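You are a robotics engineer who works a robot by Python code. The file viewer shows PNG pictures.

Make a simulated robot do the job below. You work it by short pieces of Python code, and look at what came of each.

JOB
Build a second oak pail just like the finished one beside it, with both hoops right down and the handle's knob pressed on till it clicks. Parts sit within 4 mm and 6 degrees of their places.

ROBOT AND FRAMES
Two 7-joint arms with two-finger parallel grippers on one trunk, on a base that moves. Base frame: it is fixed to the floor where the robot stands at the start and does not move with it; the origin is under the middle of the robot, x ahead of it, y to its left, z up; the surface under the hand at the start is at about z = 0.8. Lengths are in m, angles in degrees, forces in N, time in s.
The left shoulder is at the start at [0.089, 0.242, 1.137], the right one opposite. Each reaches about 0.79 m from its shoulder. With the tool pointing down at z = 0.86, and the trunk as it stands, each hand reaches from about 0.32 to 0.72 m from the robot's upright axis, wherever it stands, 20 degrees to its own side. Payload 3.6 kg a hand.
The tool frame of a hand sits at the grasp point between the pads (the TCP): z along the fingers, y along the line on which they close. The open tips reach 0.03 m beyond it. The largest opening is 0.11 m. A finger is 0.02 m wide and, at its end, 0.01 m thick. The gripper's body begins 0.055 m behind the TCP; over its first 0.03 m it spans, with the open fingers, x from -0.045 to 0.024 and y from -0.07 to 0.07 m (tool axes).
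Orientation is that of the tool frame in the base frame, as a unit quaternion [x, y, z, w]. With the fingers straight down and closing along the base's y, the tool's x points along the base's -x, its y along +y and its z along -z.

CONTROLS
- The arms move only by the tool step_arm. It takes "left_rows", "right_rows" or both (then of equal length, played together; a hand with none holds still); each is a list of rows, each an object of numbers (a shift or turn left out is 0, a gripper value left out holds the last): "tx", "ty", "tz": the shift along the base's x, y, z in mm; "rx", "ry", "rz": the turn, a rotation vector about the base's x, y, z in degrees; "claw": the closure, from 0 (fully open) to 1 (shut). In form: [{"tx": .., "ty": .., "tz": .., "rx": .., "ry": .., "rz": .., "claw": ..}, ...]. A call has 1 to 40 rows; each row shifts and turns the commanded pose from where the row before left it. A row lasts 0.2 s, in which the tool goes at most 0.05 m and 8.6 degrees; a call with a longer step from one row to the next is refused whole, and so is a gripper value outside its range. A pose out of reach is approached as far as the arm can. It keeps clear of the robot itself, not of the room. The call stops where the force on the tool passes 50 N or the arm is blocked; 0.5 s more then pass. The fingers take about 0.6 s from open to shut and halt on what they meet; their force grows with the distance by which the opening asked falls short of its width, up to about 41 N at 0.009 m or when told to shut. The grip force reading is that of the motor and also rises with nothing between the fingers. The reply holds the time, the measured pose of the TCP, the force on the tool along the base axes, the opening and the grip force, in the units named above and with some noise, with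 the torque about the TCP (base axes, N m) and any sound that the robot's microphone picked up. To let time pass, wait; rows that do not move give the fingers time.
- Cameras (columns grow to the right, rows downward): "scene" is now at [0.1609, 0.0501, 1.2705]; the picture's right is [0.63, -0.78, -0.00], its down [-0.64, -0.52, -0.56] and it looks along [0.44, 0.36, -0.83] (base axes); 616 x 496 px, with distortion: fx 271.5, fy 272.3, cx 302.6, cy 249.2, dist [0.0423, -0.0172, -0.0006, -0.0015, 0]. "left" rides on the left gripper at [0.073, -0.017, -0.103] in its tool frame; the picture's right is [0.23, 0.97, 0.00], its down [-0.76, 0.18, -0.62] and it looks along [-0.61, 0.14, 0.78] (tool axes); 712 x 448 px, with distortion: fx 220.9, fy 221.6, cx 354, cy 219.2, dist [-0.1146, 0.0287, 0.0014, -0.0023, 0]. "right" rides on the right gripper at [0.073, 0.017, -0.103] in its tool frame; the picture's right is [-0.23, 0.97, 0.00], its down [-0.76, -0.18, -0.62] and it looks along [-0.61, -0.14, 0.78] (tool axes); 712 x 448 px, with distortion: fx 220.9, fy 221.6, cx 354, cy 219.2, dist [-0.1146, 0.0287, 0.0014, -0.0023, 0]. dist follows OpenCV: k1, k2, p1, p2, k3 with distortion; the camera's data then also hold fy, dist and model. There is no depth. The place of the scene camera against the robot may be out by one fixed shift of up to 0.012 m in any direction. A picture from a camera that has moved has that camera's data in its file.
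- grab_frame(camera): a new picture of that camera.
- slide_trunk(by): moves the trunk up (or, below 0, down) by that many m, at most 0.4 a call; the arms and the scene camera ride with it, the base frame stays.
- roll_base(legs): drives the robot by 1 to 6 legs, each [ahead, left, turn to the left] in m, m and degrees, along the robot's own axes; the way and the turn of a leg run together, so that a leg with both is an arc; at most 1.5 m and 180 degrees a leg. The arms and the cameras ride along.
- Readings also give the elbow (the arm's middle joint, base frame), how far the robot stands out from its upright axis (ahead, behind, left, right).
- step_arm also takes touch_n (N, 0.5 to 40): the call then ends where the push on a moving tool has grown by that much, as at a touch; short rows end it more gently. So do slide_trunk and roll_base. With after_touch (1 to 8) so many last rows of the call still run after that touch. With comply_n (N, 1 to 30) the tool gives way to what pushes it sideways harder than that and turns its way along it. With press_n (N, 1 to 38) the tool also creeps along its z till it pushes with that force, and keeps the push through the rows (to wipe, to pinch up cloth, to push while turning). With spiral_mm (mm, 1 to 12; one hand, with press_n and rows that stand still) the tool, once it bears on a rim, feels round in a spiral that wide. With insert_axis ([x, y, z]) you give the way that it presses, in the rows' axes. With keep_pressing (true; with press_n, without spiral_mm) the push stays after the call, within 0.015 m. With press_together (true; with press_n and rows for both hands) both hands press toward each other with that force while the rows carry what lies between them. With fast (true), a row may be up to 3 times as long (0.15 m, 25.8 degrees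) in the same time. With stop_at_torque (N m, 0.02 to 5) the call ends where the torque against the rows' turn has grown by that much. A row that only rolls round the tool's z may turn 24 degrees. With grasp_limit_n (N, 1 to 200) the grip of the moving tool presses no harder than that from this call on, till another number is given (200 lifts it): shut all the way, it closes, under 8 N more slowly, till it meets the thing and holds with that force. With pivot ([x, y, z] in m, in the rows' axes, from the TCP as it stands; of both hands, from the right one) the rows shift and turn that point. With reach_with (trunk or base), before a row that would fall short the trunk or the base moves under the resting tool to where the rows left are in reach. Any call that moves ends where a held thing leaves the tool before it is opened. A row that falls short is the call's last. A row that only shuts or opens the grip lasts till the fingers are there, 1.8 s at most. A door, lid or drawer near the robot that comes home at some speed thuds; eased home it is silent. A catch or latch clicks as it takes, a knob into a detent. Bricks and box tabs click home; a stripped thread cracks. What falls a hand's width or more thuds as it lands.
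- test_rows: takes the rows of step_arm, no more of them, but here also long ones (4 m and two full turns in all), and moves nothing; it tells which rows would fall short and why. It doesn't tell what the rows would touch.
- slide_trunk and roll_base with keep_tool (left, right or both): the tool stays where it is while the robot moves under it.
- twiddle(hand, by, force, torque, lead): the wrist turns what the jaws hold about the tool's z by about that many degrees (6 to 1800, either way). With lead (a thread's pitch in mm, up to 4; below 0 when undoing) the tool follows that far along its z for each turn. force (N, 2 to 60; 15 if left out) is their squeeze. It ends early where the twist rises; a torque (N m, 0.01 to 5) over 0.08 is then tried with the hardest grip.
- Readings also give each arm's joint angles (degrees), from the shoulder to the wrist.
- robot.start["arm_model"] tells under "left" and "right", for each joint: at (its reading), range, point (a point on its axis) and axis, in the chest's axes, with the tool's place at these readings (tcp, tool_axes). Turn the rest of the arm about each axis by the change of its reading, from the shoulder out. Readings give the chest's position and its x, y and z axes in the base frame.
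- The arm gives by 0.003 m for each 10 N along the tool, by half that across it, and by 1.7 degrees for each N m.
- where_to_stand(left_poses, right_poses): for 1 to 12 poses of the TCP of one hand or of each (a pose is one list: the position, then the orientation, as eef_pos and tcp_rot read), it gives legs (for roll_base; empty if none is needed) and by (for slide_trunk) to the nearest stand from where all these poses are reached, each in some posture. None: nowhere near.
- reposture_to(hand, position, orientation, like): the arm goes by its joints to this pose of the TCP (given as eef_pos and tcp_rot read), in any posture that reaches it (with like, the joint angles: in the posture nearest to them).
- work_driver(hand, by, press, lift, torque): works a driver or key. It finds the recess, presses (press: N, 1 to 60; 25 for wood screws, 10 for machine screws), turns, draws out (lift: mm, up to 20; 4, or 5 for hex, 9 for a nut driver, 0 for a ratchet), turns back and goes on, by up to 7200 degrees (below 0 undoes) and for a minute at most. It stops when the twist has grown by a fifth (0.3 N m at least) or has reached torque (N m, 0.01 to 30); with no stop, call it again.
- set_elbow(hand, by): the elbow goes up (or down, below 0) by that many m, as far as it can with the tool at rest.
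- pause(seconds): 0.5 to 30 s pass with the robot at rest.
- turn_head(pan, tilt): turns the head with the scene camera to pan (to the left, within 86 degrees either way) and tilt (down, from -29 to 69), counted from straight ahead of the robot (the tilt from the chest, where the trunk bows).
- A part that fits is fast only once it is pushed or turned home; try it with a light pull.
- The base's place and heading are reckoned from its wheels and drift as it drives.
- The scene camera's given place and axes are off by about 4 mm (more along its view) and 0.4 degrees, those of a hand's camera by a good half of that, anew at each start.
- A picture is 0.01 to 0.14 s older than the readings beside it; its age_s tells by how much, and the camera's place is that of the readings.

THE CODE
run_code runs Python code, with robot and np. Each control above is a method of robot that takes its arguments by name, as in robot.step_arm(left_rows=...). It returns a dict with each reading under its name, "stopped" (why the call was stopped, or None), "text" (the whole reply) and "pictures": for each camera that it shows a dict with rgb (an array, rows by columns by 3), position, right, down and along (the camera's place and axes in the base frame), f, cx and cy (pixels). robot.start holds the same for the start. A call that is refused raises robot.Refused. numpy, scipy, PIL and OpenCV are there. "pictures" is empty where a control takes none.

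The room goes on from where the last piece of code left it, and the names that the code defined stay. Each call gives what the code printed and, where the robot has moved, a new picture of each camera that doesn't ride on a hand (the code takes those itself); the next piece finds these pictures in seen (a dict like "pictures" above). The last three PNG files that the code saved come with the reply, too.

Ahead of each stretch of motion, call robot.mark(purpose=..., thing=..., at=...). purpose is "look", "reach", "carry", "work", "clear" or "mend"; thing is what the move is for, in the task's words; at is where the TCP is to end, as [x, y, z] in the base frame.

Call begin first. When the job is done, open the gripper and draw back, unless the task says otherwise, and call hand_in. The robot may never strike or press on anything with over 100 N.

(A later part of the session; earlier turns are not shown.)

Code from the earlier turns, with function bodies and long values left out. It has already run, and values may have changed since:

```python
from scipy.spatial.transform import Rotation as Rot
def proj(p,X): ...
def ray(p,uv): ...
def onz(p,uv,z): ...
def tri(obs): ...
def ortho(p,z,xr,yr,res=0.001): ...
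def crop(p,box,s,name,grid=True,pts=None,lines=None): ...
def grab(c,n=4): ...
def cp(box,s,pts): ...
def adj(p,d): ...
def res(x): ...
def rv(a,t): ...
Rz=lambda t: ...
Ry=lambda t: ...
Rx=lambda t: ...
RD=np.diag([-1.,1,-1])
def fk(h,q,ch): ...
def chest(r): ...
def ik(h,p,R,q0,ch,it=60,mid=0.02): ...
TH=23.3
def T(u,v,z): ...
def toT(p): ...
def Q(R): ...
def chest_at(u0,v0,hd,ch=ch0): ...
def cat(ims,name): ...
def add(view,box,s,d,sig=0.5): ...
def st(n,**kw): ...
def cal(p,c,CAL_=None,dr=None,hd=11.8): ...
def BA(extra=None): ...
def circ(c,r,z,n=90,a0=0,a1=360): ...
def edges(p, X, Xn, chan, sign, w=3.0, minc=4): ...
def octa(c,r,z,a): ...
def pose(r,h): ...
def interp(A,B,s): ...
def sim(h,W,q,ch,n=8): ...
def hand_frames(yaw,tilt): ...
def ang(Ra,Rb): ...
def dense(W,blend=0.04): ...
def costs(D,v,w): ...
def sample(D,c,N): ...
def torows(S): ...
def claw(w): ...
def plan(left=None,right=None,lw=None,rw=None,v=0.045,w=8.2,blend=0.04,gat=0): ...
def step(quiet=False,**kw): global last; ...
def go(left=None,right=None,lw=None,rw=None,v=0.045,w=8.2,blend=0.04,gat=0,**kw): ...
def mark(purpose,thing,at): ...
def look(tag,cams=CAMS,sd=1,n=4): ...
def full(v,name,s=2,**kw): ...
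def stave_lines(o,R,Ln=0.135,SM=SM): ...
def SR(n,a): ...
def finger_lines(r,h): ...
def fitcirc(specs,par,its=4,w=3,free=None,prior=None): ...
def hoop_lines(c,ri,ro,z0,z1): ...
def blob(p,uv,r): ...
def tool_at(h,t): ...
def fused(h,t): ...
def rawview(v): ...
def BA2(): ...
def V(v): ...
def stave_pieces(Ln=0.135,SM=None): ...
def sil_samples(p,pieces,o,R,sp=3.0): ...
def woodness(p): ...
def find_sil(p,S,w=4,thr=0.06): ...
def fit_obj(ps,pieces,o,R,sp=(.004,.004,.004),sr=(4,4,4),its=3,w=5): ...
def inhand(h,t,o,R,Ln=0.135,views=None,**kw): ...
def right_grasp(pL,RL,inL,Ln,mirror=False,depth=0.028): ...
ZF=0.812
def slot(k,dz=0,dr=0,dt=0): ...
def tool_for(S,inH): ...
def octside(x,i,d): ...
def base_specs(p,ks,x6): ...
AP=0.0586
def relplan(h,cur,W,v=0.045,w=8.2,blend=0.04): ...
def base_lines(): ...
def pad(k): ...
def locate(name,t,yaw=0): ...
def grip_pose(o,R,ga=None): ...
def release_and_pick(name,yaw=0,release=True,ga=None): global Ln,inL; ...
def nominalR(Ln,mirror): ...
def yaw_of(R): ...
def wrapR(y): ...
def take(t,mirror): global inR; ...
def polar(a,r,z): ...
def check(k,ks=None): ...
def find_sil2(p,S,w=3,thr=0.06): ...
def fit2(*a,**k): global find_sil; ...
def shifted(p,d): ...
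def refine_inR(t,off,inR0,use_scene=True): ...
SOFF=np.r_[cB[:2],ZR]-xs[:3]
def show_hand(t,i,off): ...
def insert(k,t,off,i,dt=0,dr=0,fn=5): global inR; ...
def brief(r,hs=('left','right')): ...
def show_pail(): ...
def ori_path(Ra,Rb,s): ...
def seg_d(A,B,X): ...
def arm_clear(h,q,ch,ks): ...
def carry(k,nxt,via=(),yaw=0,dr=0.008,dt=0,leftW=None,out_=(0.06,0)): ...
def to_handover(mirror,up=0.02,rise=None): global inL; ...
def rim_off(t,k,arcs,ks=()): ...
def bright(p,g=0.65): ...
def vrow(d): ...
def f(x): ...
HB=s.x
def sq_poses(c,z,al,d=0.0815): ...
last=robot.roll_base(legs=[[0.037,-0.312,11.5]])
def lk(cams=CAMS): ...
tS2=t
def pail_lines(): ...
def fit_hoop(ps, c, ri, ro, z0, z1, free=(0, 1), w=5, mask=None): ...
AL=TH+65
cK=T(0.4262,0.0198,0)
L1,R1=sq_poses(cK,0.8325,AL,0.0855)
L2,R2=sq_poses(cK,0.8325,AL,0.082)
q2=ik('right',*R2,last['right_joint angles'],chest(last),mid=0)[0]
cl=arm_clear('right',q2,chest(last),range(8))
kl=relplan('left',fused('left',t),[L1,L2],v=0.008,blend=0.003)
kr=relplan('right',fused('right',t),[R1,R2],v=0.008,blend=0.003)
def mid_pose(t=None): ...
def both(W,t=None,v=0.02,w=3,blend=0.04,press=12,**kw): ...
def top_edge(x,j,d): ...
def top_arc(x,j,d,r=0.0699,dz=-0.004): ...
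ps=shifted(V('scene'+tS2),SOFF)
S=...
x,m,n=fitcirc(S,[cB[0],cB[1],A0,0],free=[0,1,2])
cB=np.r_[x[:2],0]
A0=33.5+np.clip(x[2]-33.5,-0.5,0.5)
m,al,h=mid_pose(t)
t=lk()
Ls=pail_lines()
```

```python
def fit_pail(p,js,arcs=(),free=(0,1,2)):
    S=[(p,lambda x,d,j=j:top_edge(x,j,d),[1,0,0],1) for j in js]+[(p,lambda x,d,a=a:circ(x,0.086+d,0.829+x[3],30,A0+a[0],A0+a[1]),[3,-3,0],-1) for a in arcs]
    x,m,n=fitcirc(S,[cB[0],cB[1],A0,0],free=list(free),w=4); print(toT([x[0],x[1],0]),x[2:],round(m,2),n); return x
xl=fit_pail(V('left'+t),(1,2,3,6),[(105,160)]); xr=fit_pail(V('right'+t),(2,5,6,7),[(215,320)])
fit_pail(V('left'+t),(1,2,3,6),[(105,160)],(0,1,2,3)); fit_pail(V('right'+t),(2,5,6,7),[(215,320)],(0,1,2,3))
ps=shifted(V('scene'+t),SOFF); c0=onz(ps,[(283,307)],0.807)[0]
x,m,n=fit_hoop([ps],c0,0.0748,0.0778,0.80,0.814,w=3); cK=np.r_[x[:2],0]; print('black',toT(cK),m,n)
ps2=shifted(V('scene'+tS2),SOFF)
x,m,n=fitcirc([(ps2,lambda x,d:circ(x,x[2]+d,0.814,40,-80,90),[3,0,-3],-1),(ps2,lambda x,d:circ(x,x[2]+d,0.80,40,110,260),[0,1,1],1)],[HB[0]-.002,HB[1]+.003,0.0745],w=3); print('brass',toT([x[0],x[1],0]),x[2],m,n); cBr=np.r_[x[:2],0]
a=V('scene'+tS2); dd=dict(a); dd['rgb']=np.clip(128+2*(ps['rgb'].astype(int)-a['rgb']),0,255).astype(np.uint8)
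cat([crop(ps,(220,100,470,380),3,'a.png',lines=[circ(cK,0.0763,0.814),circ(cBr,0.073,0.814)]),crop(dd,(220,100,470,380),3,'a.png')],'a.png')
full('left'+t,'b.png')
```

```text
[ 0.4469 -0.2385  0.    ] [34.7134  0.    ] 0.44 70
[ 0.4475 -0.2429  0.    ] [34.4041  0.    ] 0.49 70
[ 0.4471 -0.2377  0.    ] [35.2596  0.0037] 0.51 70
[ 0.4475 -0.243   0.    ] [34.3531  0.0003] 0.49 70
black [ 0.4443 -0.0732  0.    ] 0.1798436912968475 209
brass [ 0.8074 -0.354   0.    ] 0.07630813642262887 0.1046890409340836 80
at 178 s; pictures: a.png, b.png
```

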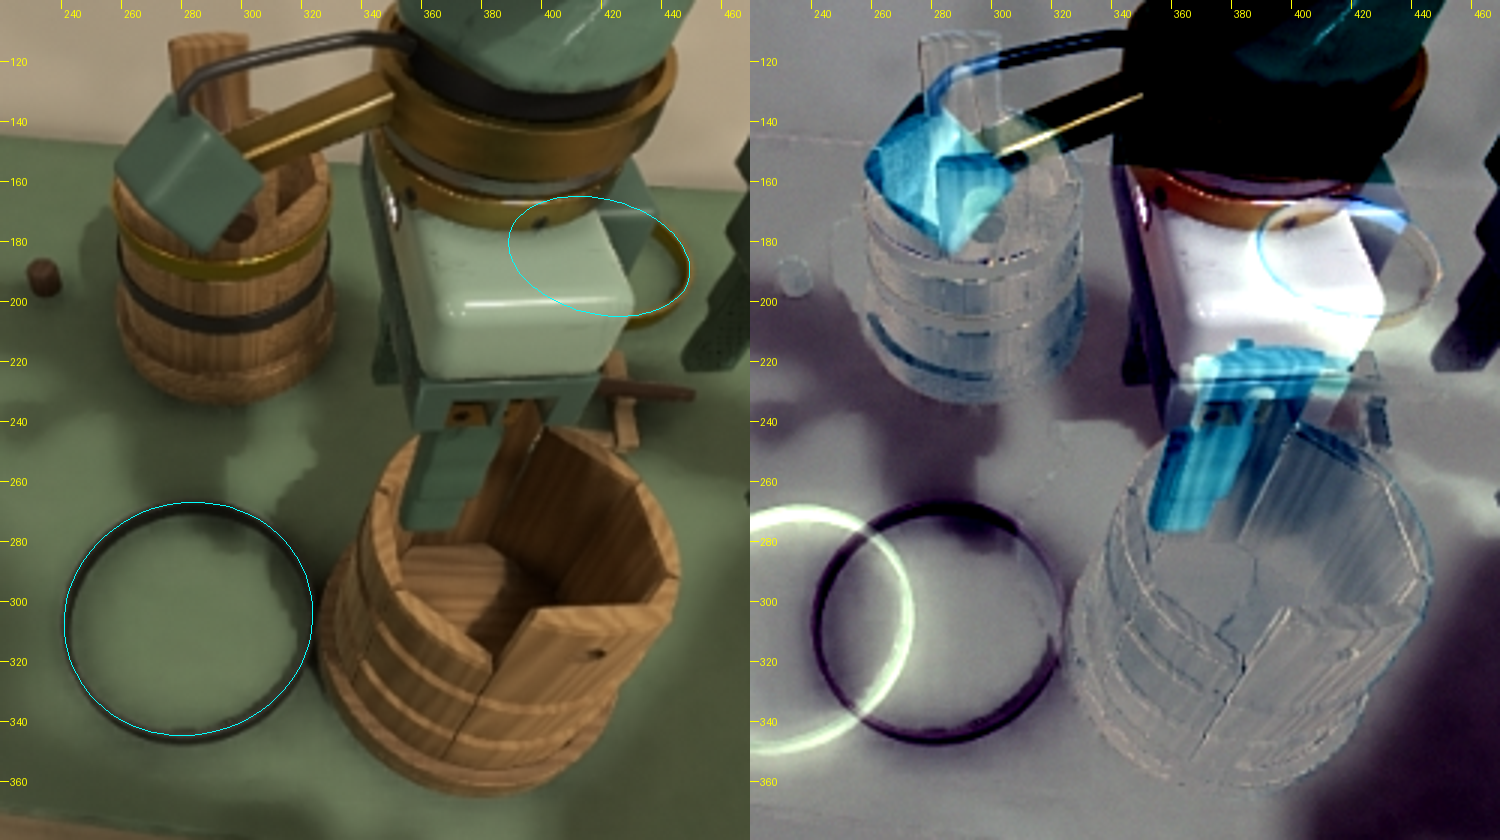

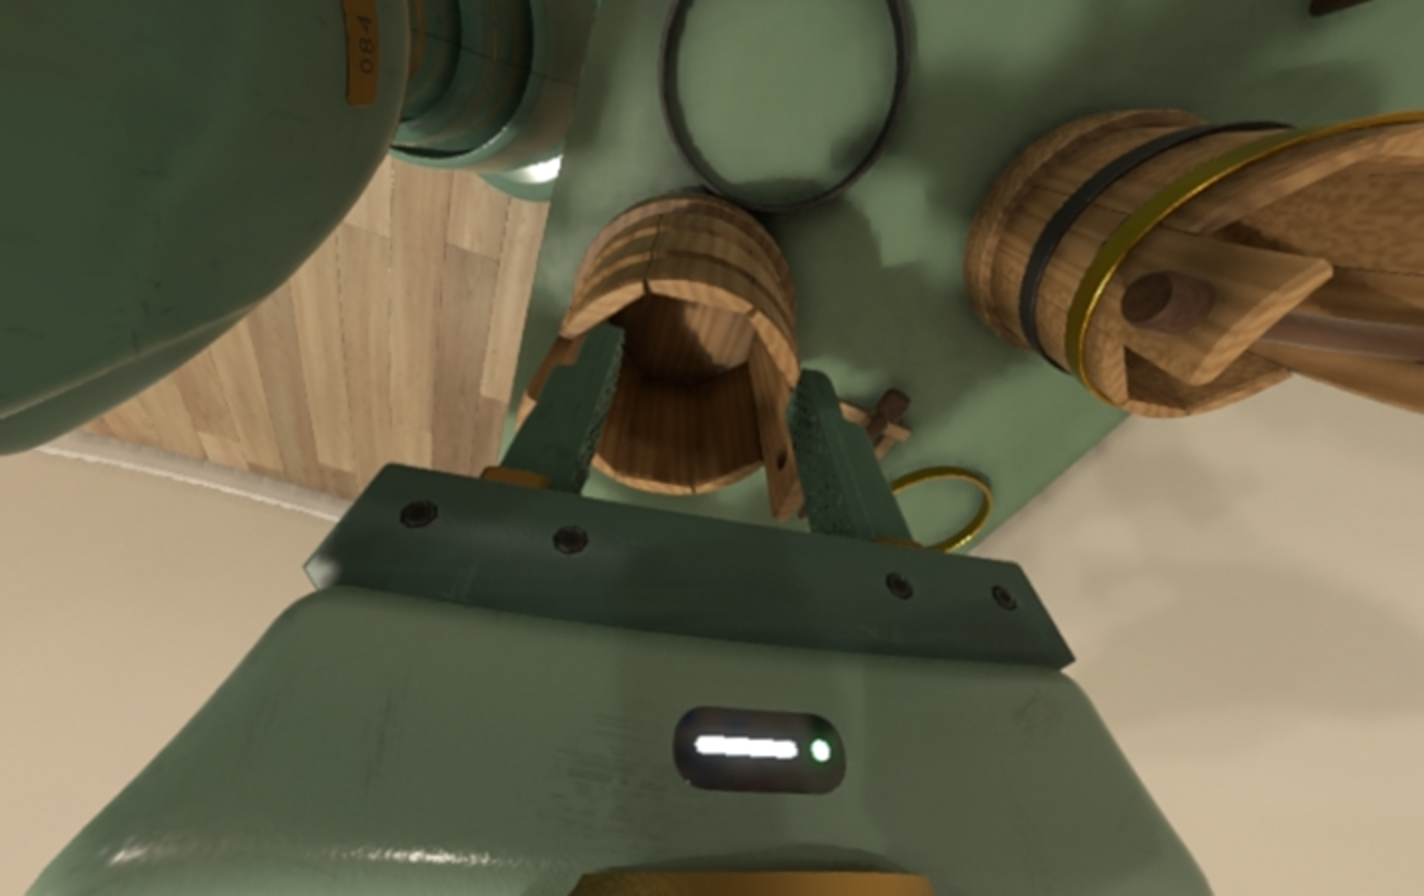

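```python
cB=T(0.4475,-0.2408,0); A0=34.0
def pinch(c,r,al,z): return np.r_[c[:2],z]+Rz(al)@[r,0,0],Rz(al-90)@RD
RK=0.0762; RBr=0.0729
GL=pinch(cK,RK,A0+45,0.865); GR=pinch(cBr,RBr,TH+185,0.87)
pL,RL=pose(last,'left'); pR,RR=pose(last,'right')
k=plan([(np.r_[GL[0][:2],1.04],GL[1]),GL],[(T(0.66,-0.36,1.03),GR[1]),GR],lw=0.026,rw=0.026,v=0.035,blend=0.06)
tx=robot.test_rows(**k)['text']; print(tx); assert tx.startswith('every')
mark('mend','black hoop',GL[0]); step(**k)
t=lk()
x,m,n=fit_hoop([V('left'+t)],cK,0.0748,0.0778,0.80,0.814,w=4); print('black',toT([x[0],x[1],0]),m,n)
def hl(c,r,z0=0.80): return [circ(c,r-.0015,z0+.014),circ(c,r+.0015,z0+.014),circ(c,r+.0015,z0)]
cat([crop(bright(V('left'+t)),(130,20,420,280),3,'b.png',lines=hl(cK,RK)),crop(bright(V('right'+t)),(130,20,420,280),3,'b.png',lines=hl(cBr,RBr))],'b.png')
cat([crop(bright(V('left'+t)),(130,20,420,280),3,'c.png'),crop(bright(V('right'+t)),(130,20,420,280),3,'c.png')],'c.png')
```

```text
every row is in reach
t 180.4 stopped:  []
  left T [ 0.4868 -0.0102  0.8632] F [-0.7, 0.4, -0.4] M [0.03, 0.02, 0.01] w 0.0255 0.1 q [94, 39, -98, 118, 108, -98, 75]
  right T [ 0.7345 -0.3606  0.8722] F [-0.1, 0.0, -0.8] M [0.01, -0.03, 0.02] w 0.0255 0.1 q [94, 15, -92, 39, 119, -100, -41]
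black [ 0.4447 -0.075   0.    ] 0.7948902644964003 175
at 180 s; pictures: scene, b.png, c.png
```

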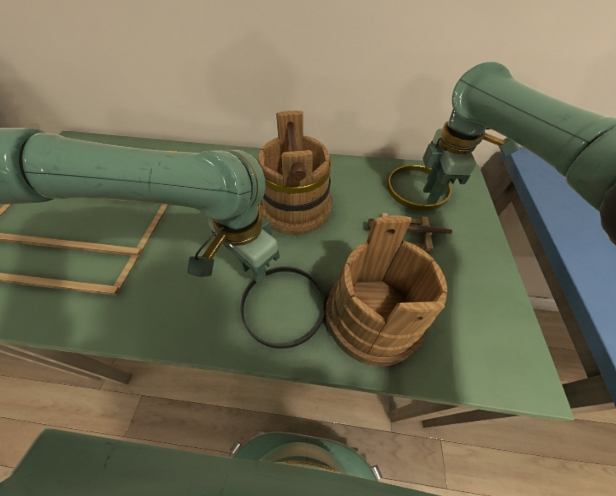

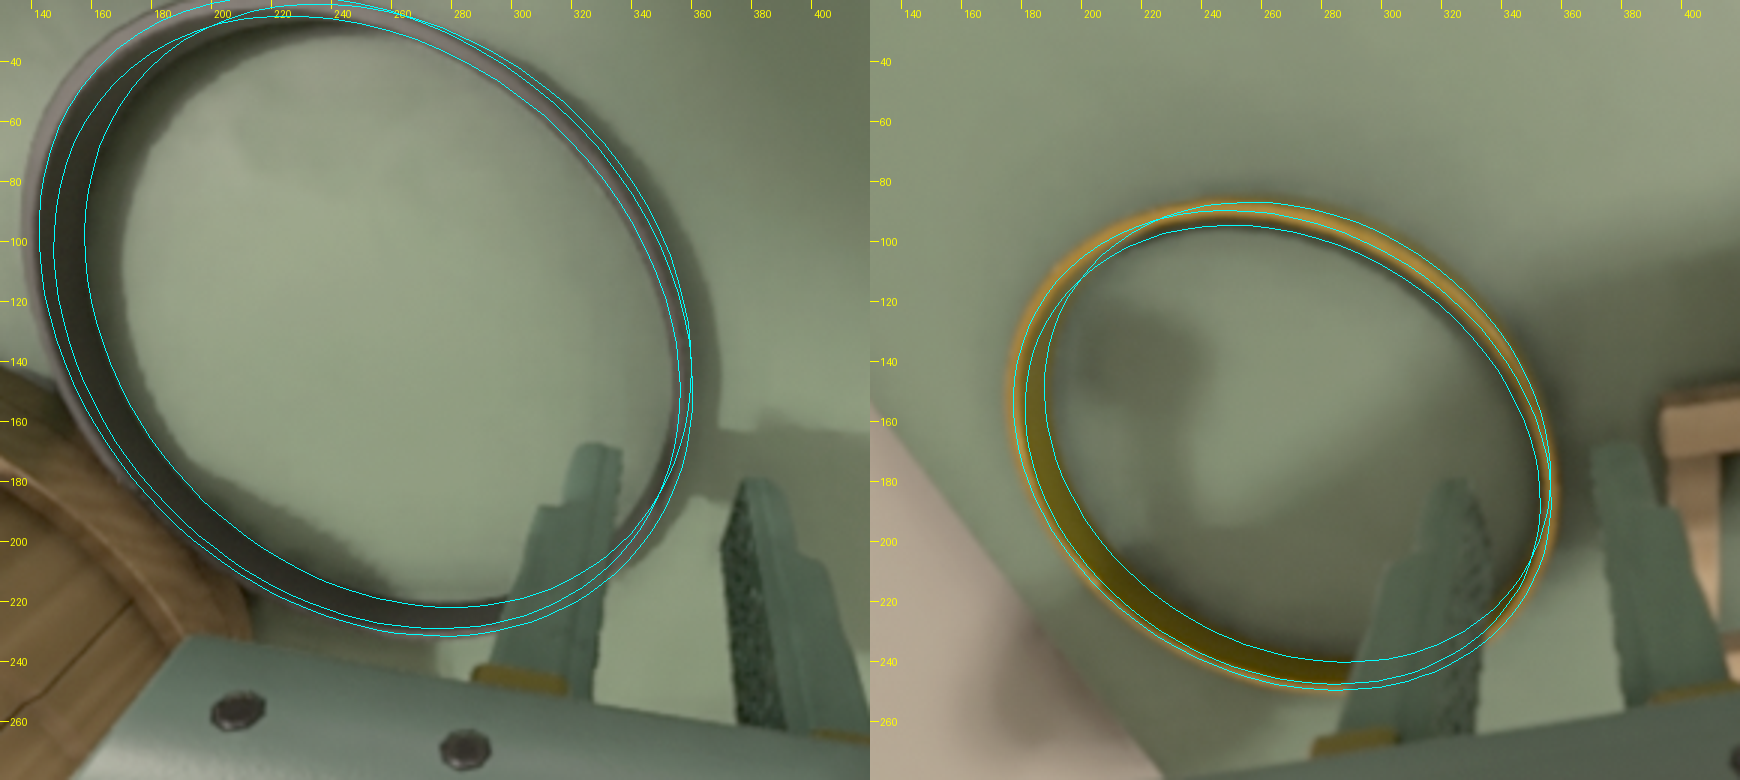

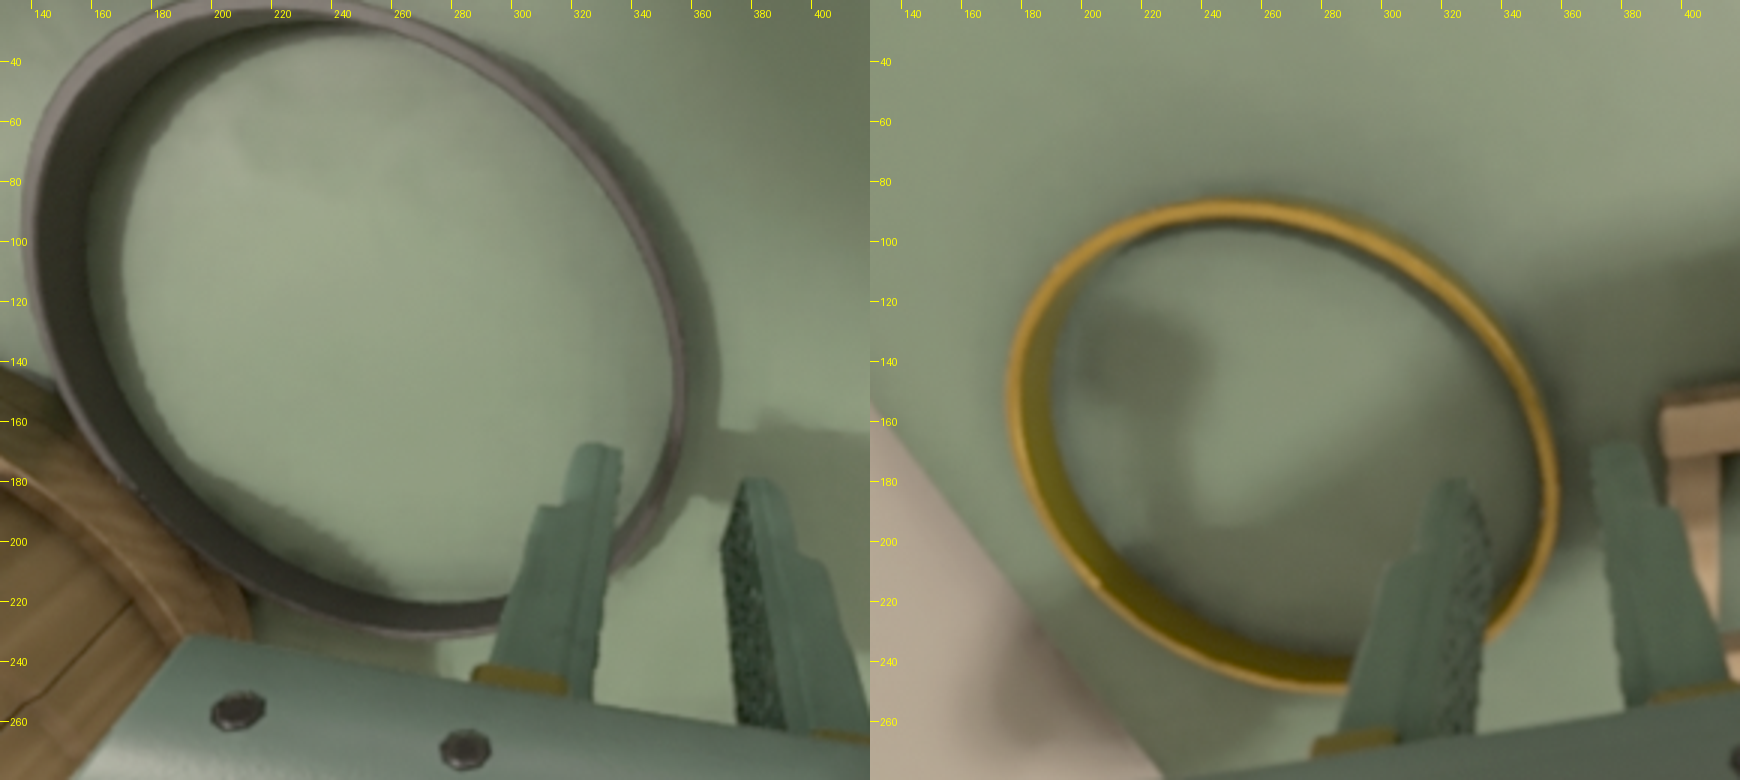

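```python
cK=T(0.4442,-0.0752,0)
G=pinch(cK,RK,A0+45,0.834)
mark('mend','black hoop',G[0])
step(left_rows=relplan('left',fused('left',t),[G],v=0.014)+[{'claw':1.0}],grasp_limit_n=200)
ta=lk(['left'])
mark('carry','black hoop',G[0]+T(0,0.008,0.03))
step(left_rows=[vrow(T(0,1,5)),vrow(T(0,3,10)),vrow(T(0,3,10)),vrow(T(0,1,5))])
t=lk()
cat([crop(bright(V('left'+ta)),(80,0,420,280),2,'c.png'),crop(bright(V('left'+t)),(80,0,420,280),2,'c.png')],'c.png')
```

```text
t 182.0 stopped:  []
  left T [ 0.488  -0.0119  0.8345] F [-0.1, 0.4, -0.8] M [0.0, -0.02, -0.04] w 0.0032 40.7 q [90, 38, -99, 116, 104, -95, 74]
  right T [ 0.7344 -0.3605  0.8708] F [0.0, 0.2, 0.2] M [-0.03, -0.01, -0.01] w 0.0255 0.0 q [94, 16, -92, 39, 119, -99, -41]
t 183.2 stopped:  []
  left T [ 0.4865 -0.0025  0.8633] F [-0.4, -0.2, -3.2] M [0.15, -0.02, 0.01] w 0.0032 40.8 q [94, 40, -99, 119, 109, -98, 75]
  right T [ 0.7344 -0.3604  0.8709] F [-0.6, 0.2, -0.8] M [0.01, -0.01, -0.03] w 0.0255 0.1 q [94, 16, -92, 39, 119, -99, -41]
at 183 s; pictures: scene, c.png
```

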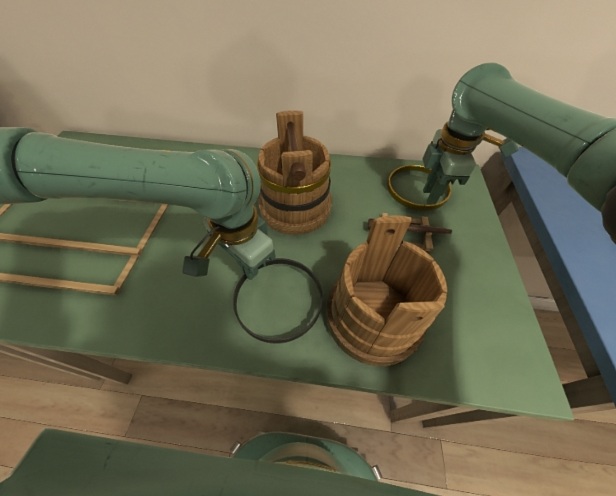

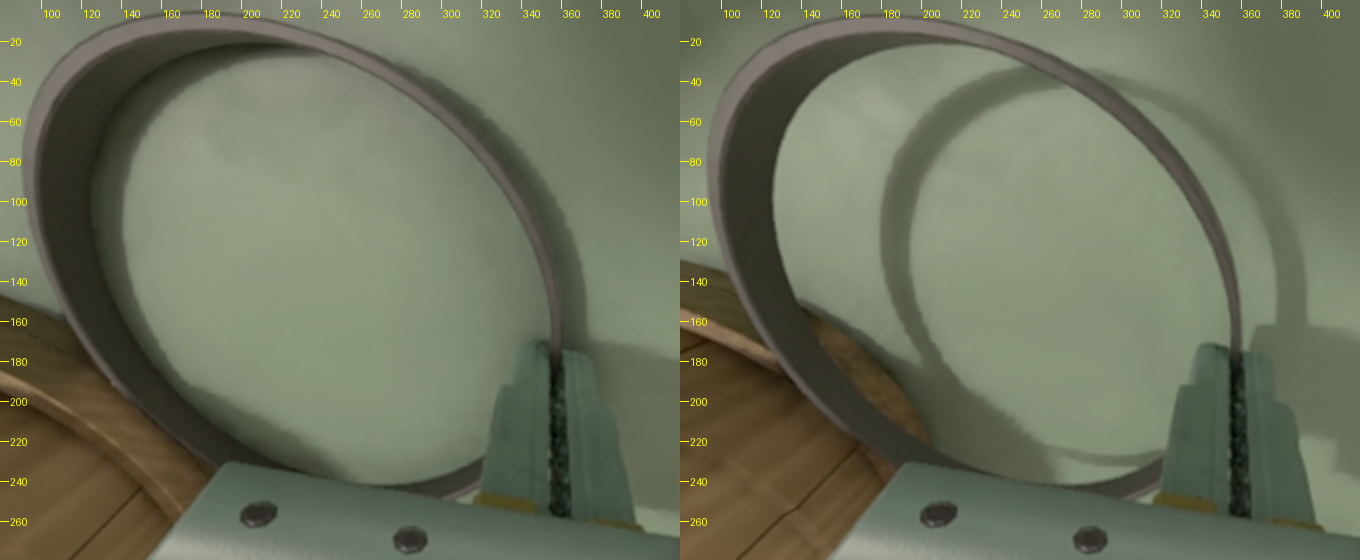

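```python
G=pinch(cB,RK,A0+45,1.046); pL,RL=pose(last,'left')
mark('carry','black hoop',G[0])
go([(np.r_[pL[:2],1.058],G[1]),G],v=0.024,blend=0.035)
t=lk()
def ring(x,r,z,n,a0,a1):
    a=np.radians(np.linspace(a0,a1,n)); R=Rot.from_rotvec([x[3],x[4],0]).as_matrix()
    return np.c_[r*np.cos(a),r*np.sin(a),np.full(n,z)]@R.T+x[:3]
def ring_lines(x): return [ring(x,x[5],0.014,90,0,360),ring(x,x[5]+.003,0.014,90,0,360),ring(x,x[5],0,90,0,360)]
pL,RL=fused('left',t); x0=np.r_[pL+RL@[0,-RK,0.034],0,0,RK-0.0015]
Ls=pail_lines()+ring_lines(x0)
cat([crop(bright(V('left'+t)),(80,0,420,280),3,'c.png',lines=Ls),crop(bright(shifted(V('scene'+t),SOFF)),(310,190,490,380),4,'c.png',lines=Ls)],'c.png')
cat([crop(bright(V('left'+t)),(80,0,420,280),3,'b.png'),crop(bright(shifted(V('scene'+t),SOFF)),(310,190,490,380),4,'b.png')],'b.png')
```

```text
t 186.8 stopped:  []
  left T [ 0.4915 -0.1778  1.0476] F [-0.4, -0.2, -3.1] M [0.14, -0.01, -0.01] w 0.0032 41.1 q [120, 9, -93, 97, 143, -106, 87]
  right T [ 0.7351 -0.3602  0.8709] F [0.1, -0.2, -0.3] M [-0.03, 0.0, -0.02] w 0.0255 0.1 q [94, 16, -92, 39, 119, -99, -41]
  err left [1.  0.5 1.6] [-0.23  0.02 -0.14]
at 187 s; pictures: scene, c.png, b.png
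```

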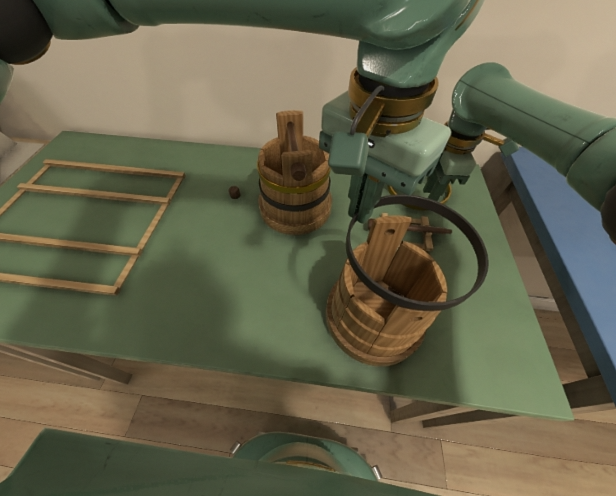

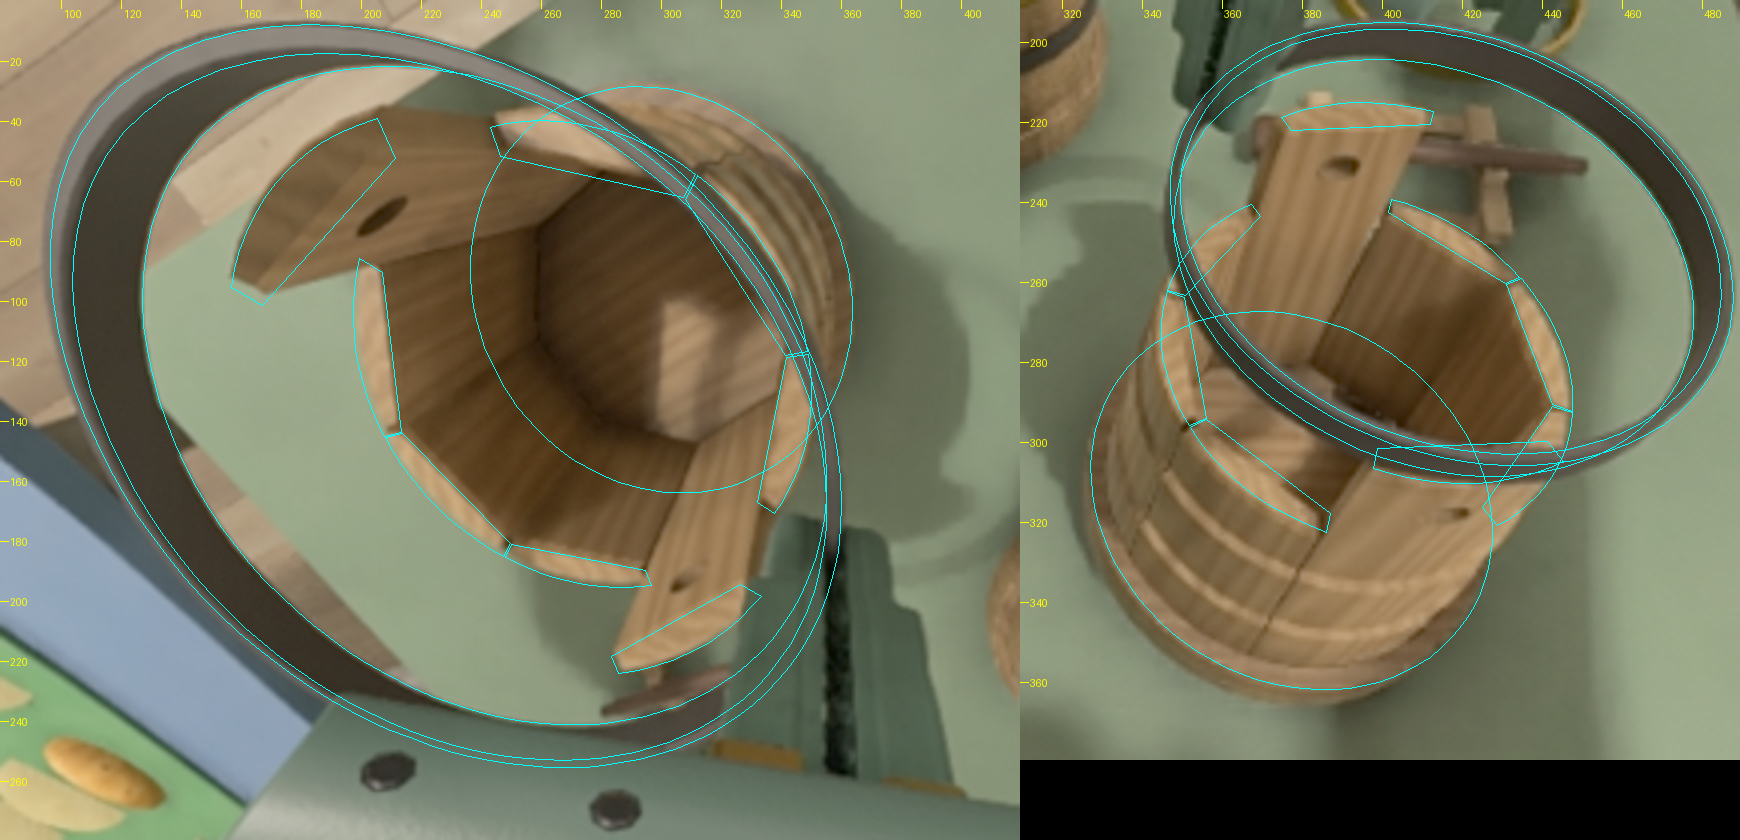

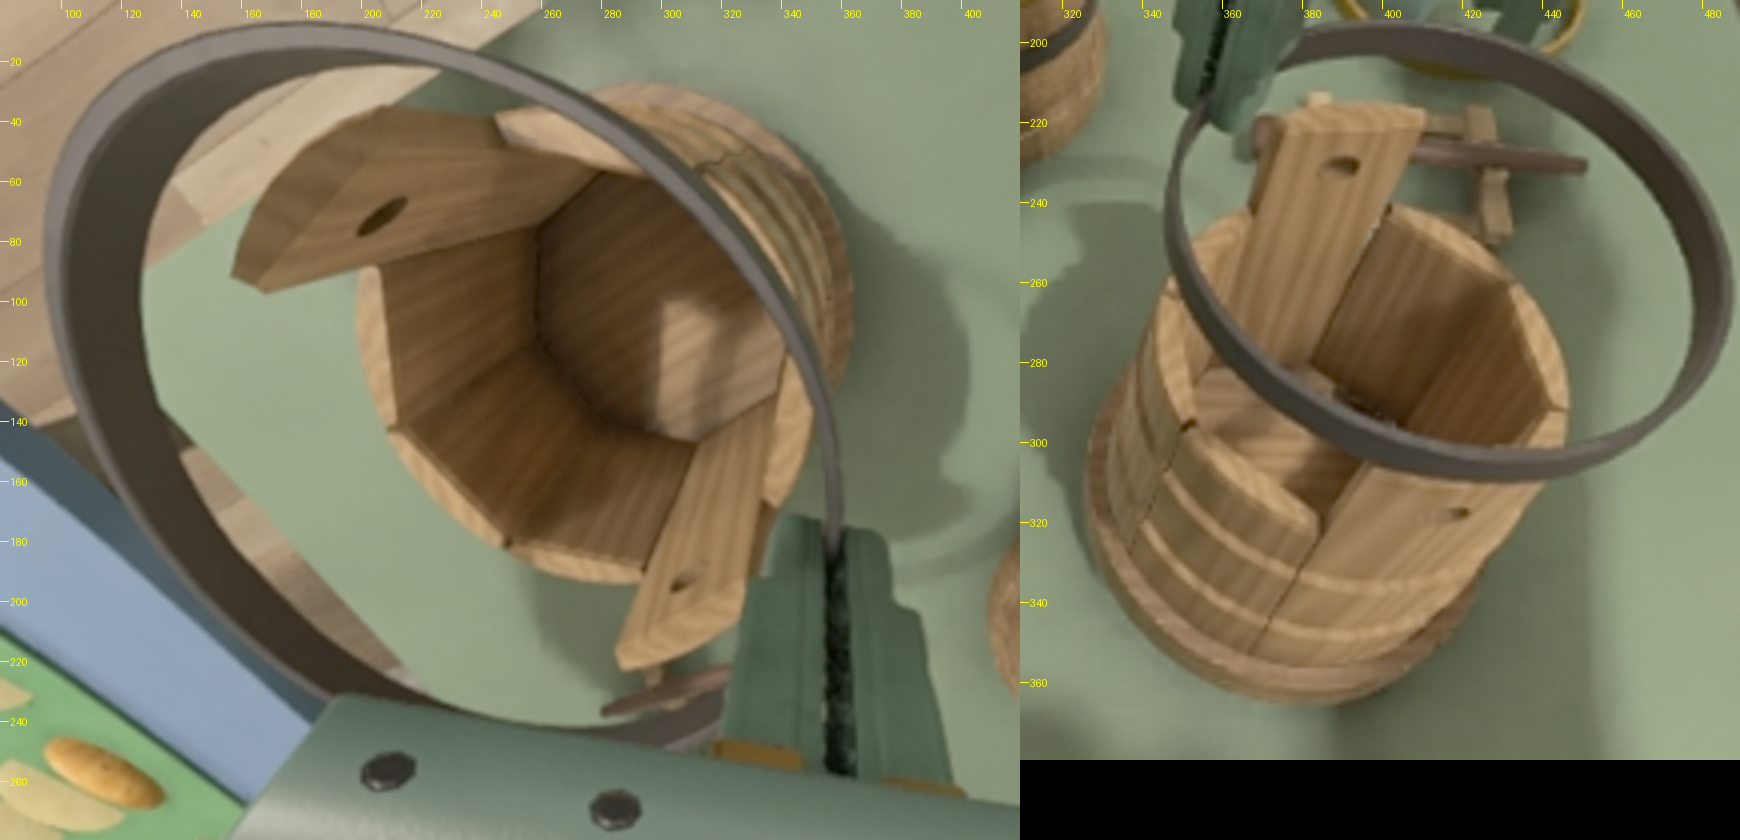

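```python
xl=fit_pail(V('left'+t),(5,6,7),[(105,150)],free=(0,1)); off=np.r_[xl[:2]-cB[:2],0]*0.7
cur=fused('left',t); cur=(cur[0]-off,cur[1])
G0=pinch(cB,0.0768,A0+45,1.036); G1=pinch(cB,0.0762,A0+45,1.01); G2=pinch(cB,0.0738,A0+45,0.9795)
mark('carry','black hoop',G2[0])
step(left_rows=relplan('left',cur,[G0,G1,G2],v=0.005,blend=0.004),touch_n=4)
t=lk(['left','scene'])
cat([crop(bright(V('left'+t)),(80,0,420,280),3,'b.png'),crop(bright(shifted(V('scene'+t),SOFF)),(310,190,490,380),4,'b.png')],'b.png')
```

```text
[ 0.4458 -0.2409  0.    ] [34.  0.] 0.4 60
t 190.2 stopped:  []
  left T [ 0.4879 -0.1814  0.9798] F [0.3, 0.1, -2.5] M [0.16, 0.0, -0.01] w 0.0032 40.7 q [113, 8, -96, 100, 132, -101, 87]
  right T [ 0.7349 -0.3604  0.871 ] F [-0.2, 0.1, 0.8] M [0.03, 0.0, -0.02] w 0.0255 0.1 q [94, 16, -92, 39, 119, -99, -41]
at 190 s; pictures: scene, b.png
```

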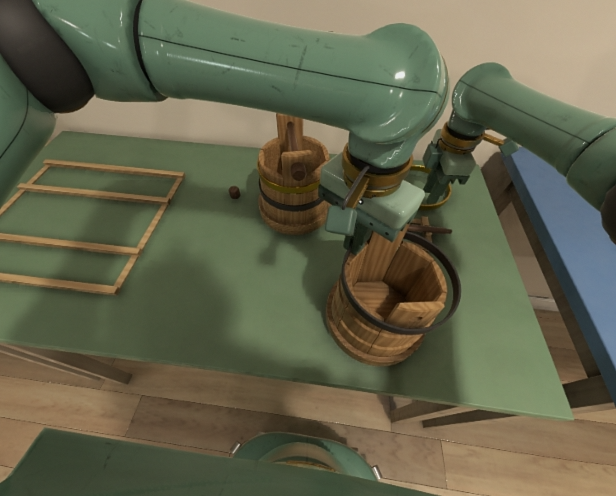

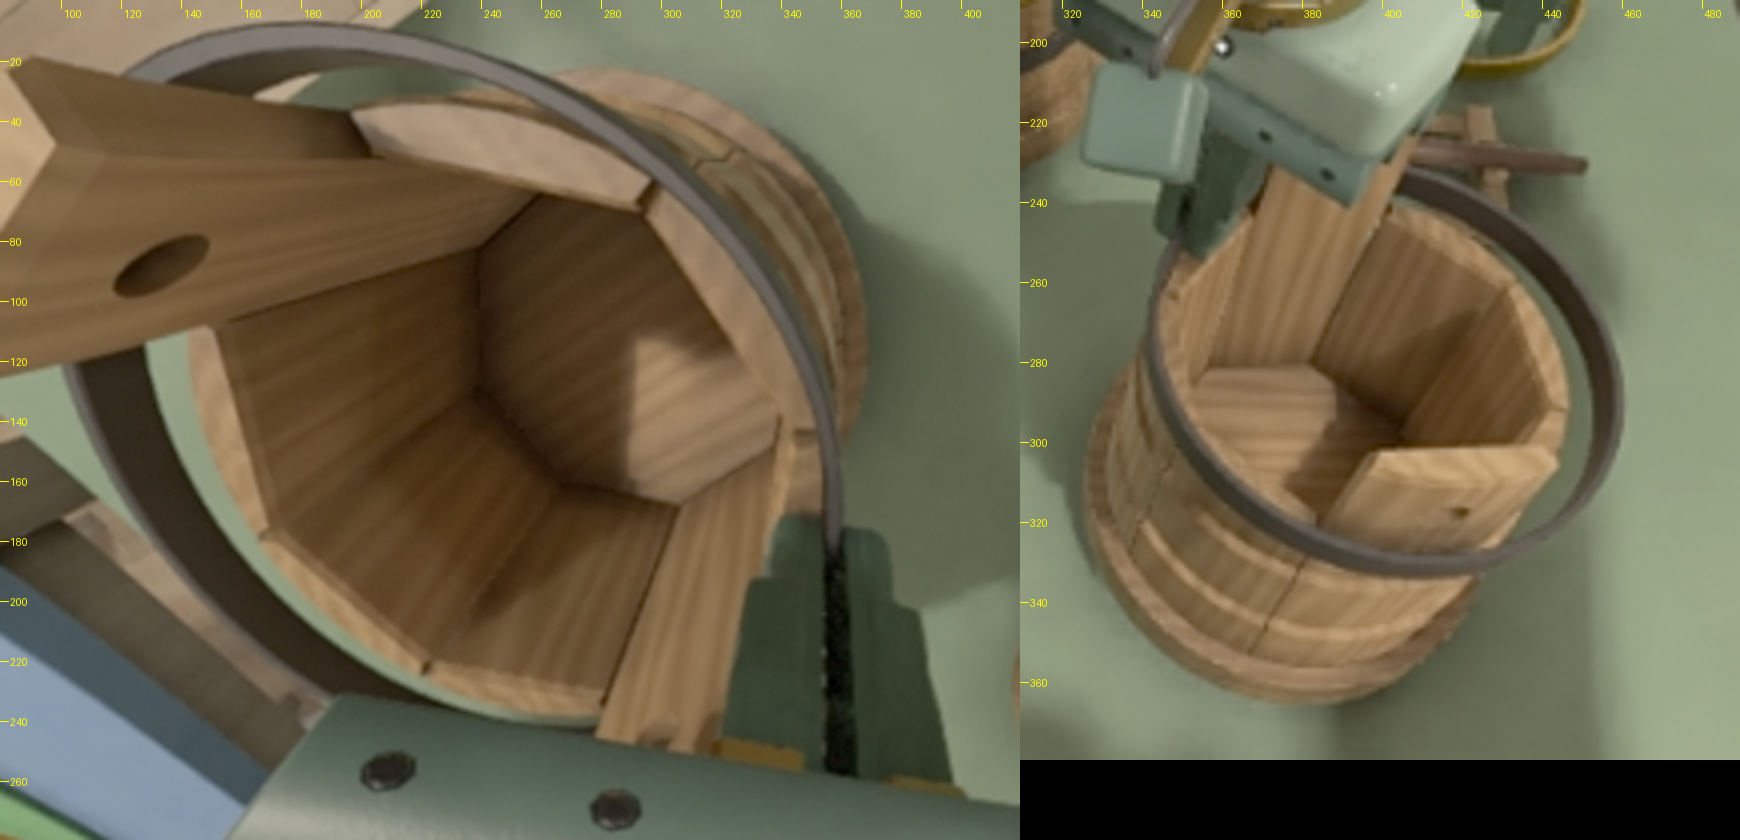

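```python
mark('clear','black hoop',G2[0])
step(left_rows=[{'claw':claw(0.022)},{},{}])
t=lk(['left','scene'])
Ls=[circ(cB,0.0782,0.868),circ(cB,0.0782,0.882)]
cat([crop(bright(V('left'+t)),(80,0,420,280),3,'b.png',lines=Ls),crop(bright(shifted(V('scene'+t),SOFF)),(310,220,470,380),5,'b.png',lines=Ls)],'b.png')
full('right'+t,'c.png',lines=Ls+pail_lines())
```

```text
t 191.1 stopped:  ['left_mean force: [0.09, -0.07, -0.48]', 'right_mean force: [-0.12, -0.07, -0.06]']
  left T [ 0.4876 -0.1816  0.9802] F [-0.2, -0.6, -0.9] M [-0.01, 0.0, 0.0] w 0.0222 0.1 q [113, 8, -96, 100, 132, -101, 87]
  right T [ 0.7348 -0.3602  0.871 ] F [-0.7, 0.0, 0.0] M [-0.04, 0.01, -0.01] w 0.0255 0.0 q [94, 16, -92, 39, 119, -99, -41]
Traceback (most recent call last):
  File "code66", line 7, in <module>
    full('right'+t,'c.png',lines=Ls+pail_lines())
    ~~~~^^^^^^^^^^^^^^^^^^^^^^^^^^^^^^^^^^^^^^^^^
  File "code13", line 65, in full
    p=V(v); return crop(p,(0,0,p['rgb'].shape[1],p['rgb'].shape[0]),s,name,grid=False,**kw)
  File "code21", line 53, in V
    p,c,sd=VIEWS[v]; return cal(adj(rawview(v),PV.get(v,np.zeros(6))),c,None,DR0 if sd==0 else None,HD[sd])
           ~~~~~^^^
KeyError: 'right58'
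at 191 s; pictures: scene, b.png
```

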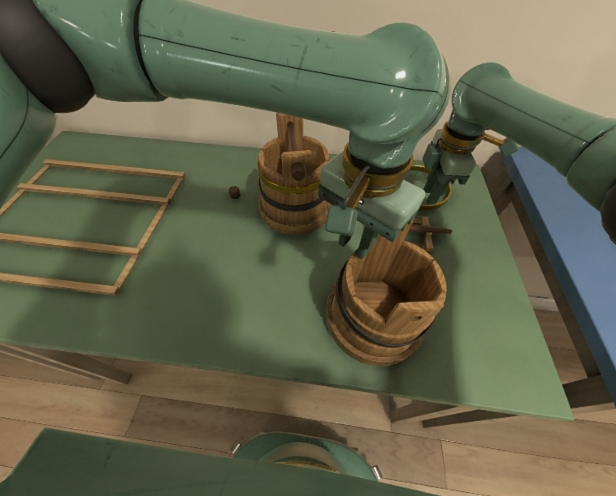

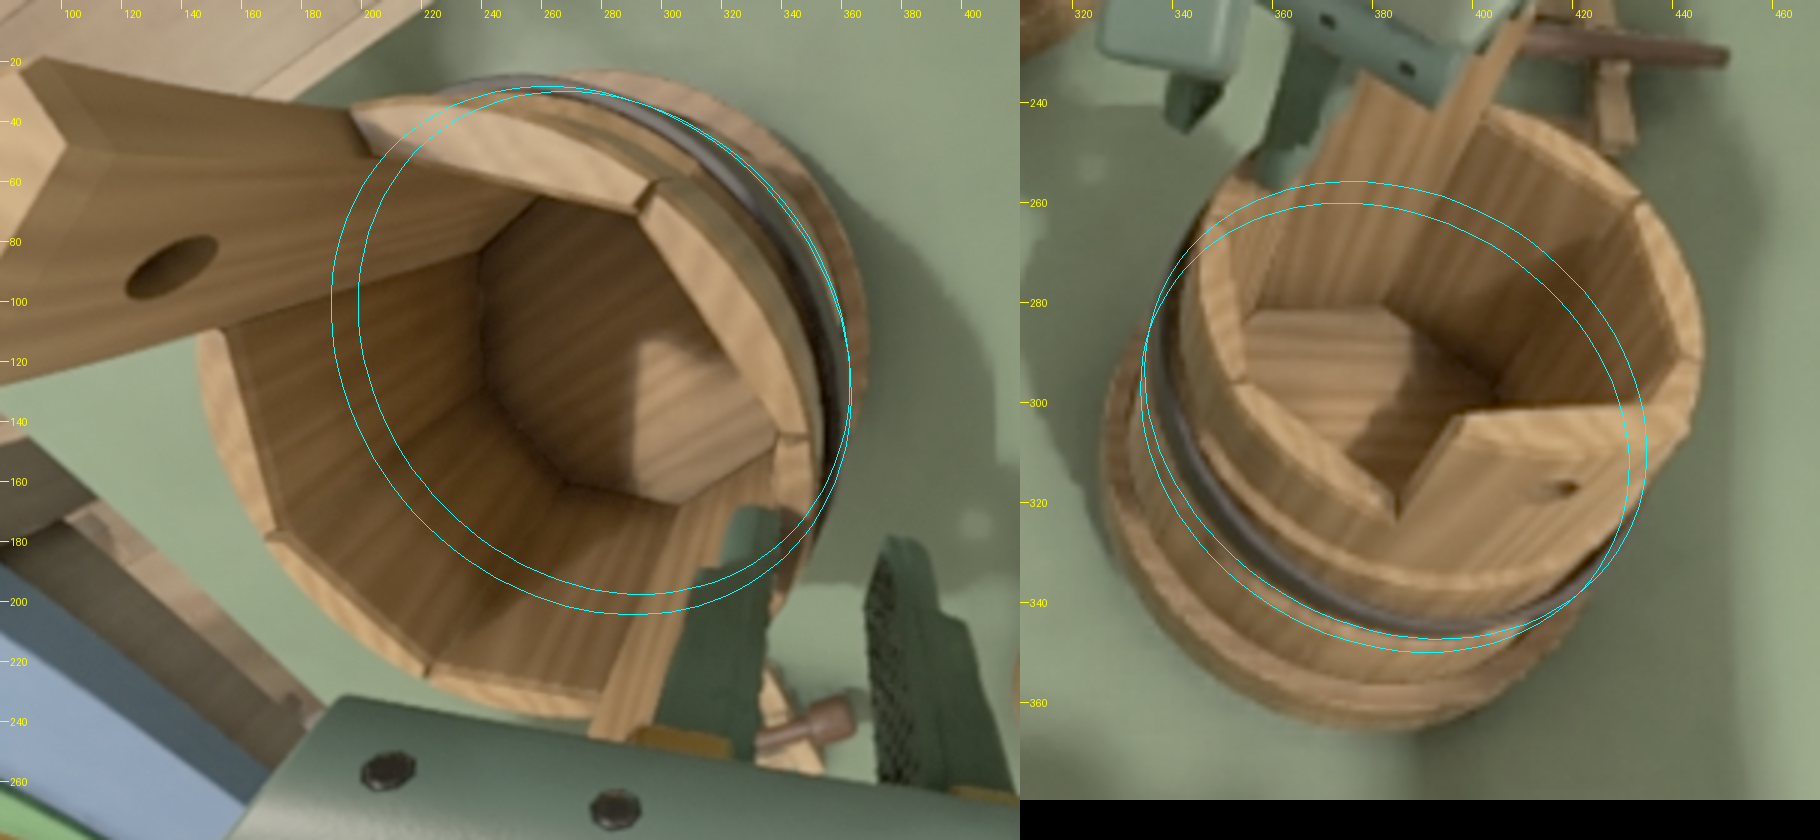

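```python
t=lk()
Ls=[circ(cB,0.0782,0.868),circ(cB,0.0782,0.882),circ(cB,0.086,0.829),circ(cB,0.086,0.80)]
crop(bright(V('right'+t)),(500,60,712,330),4,'a.png',lines=Ls)
cat([crop(bright(V('scene'+t)),(320,250,450,370),7,'b.png'),crop(bright(V('scene'+t)),(250,150,340,240),9,'b.png')],'b.png')
```

```text
at 191 s; pictures: a.png, b.png
```

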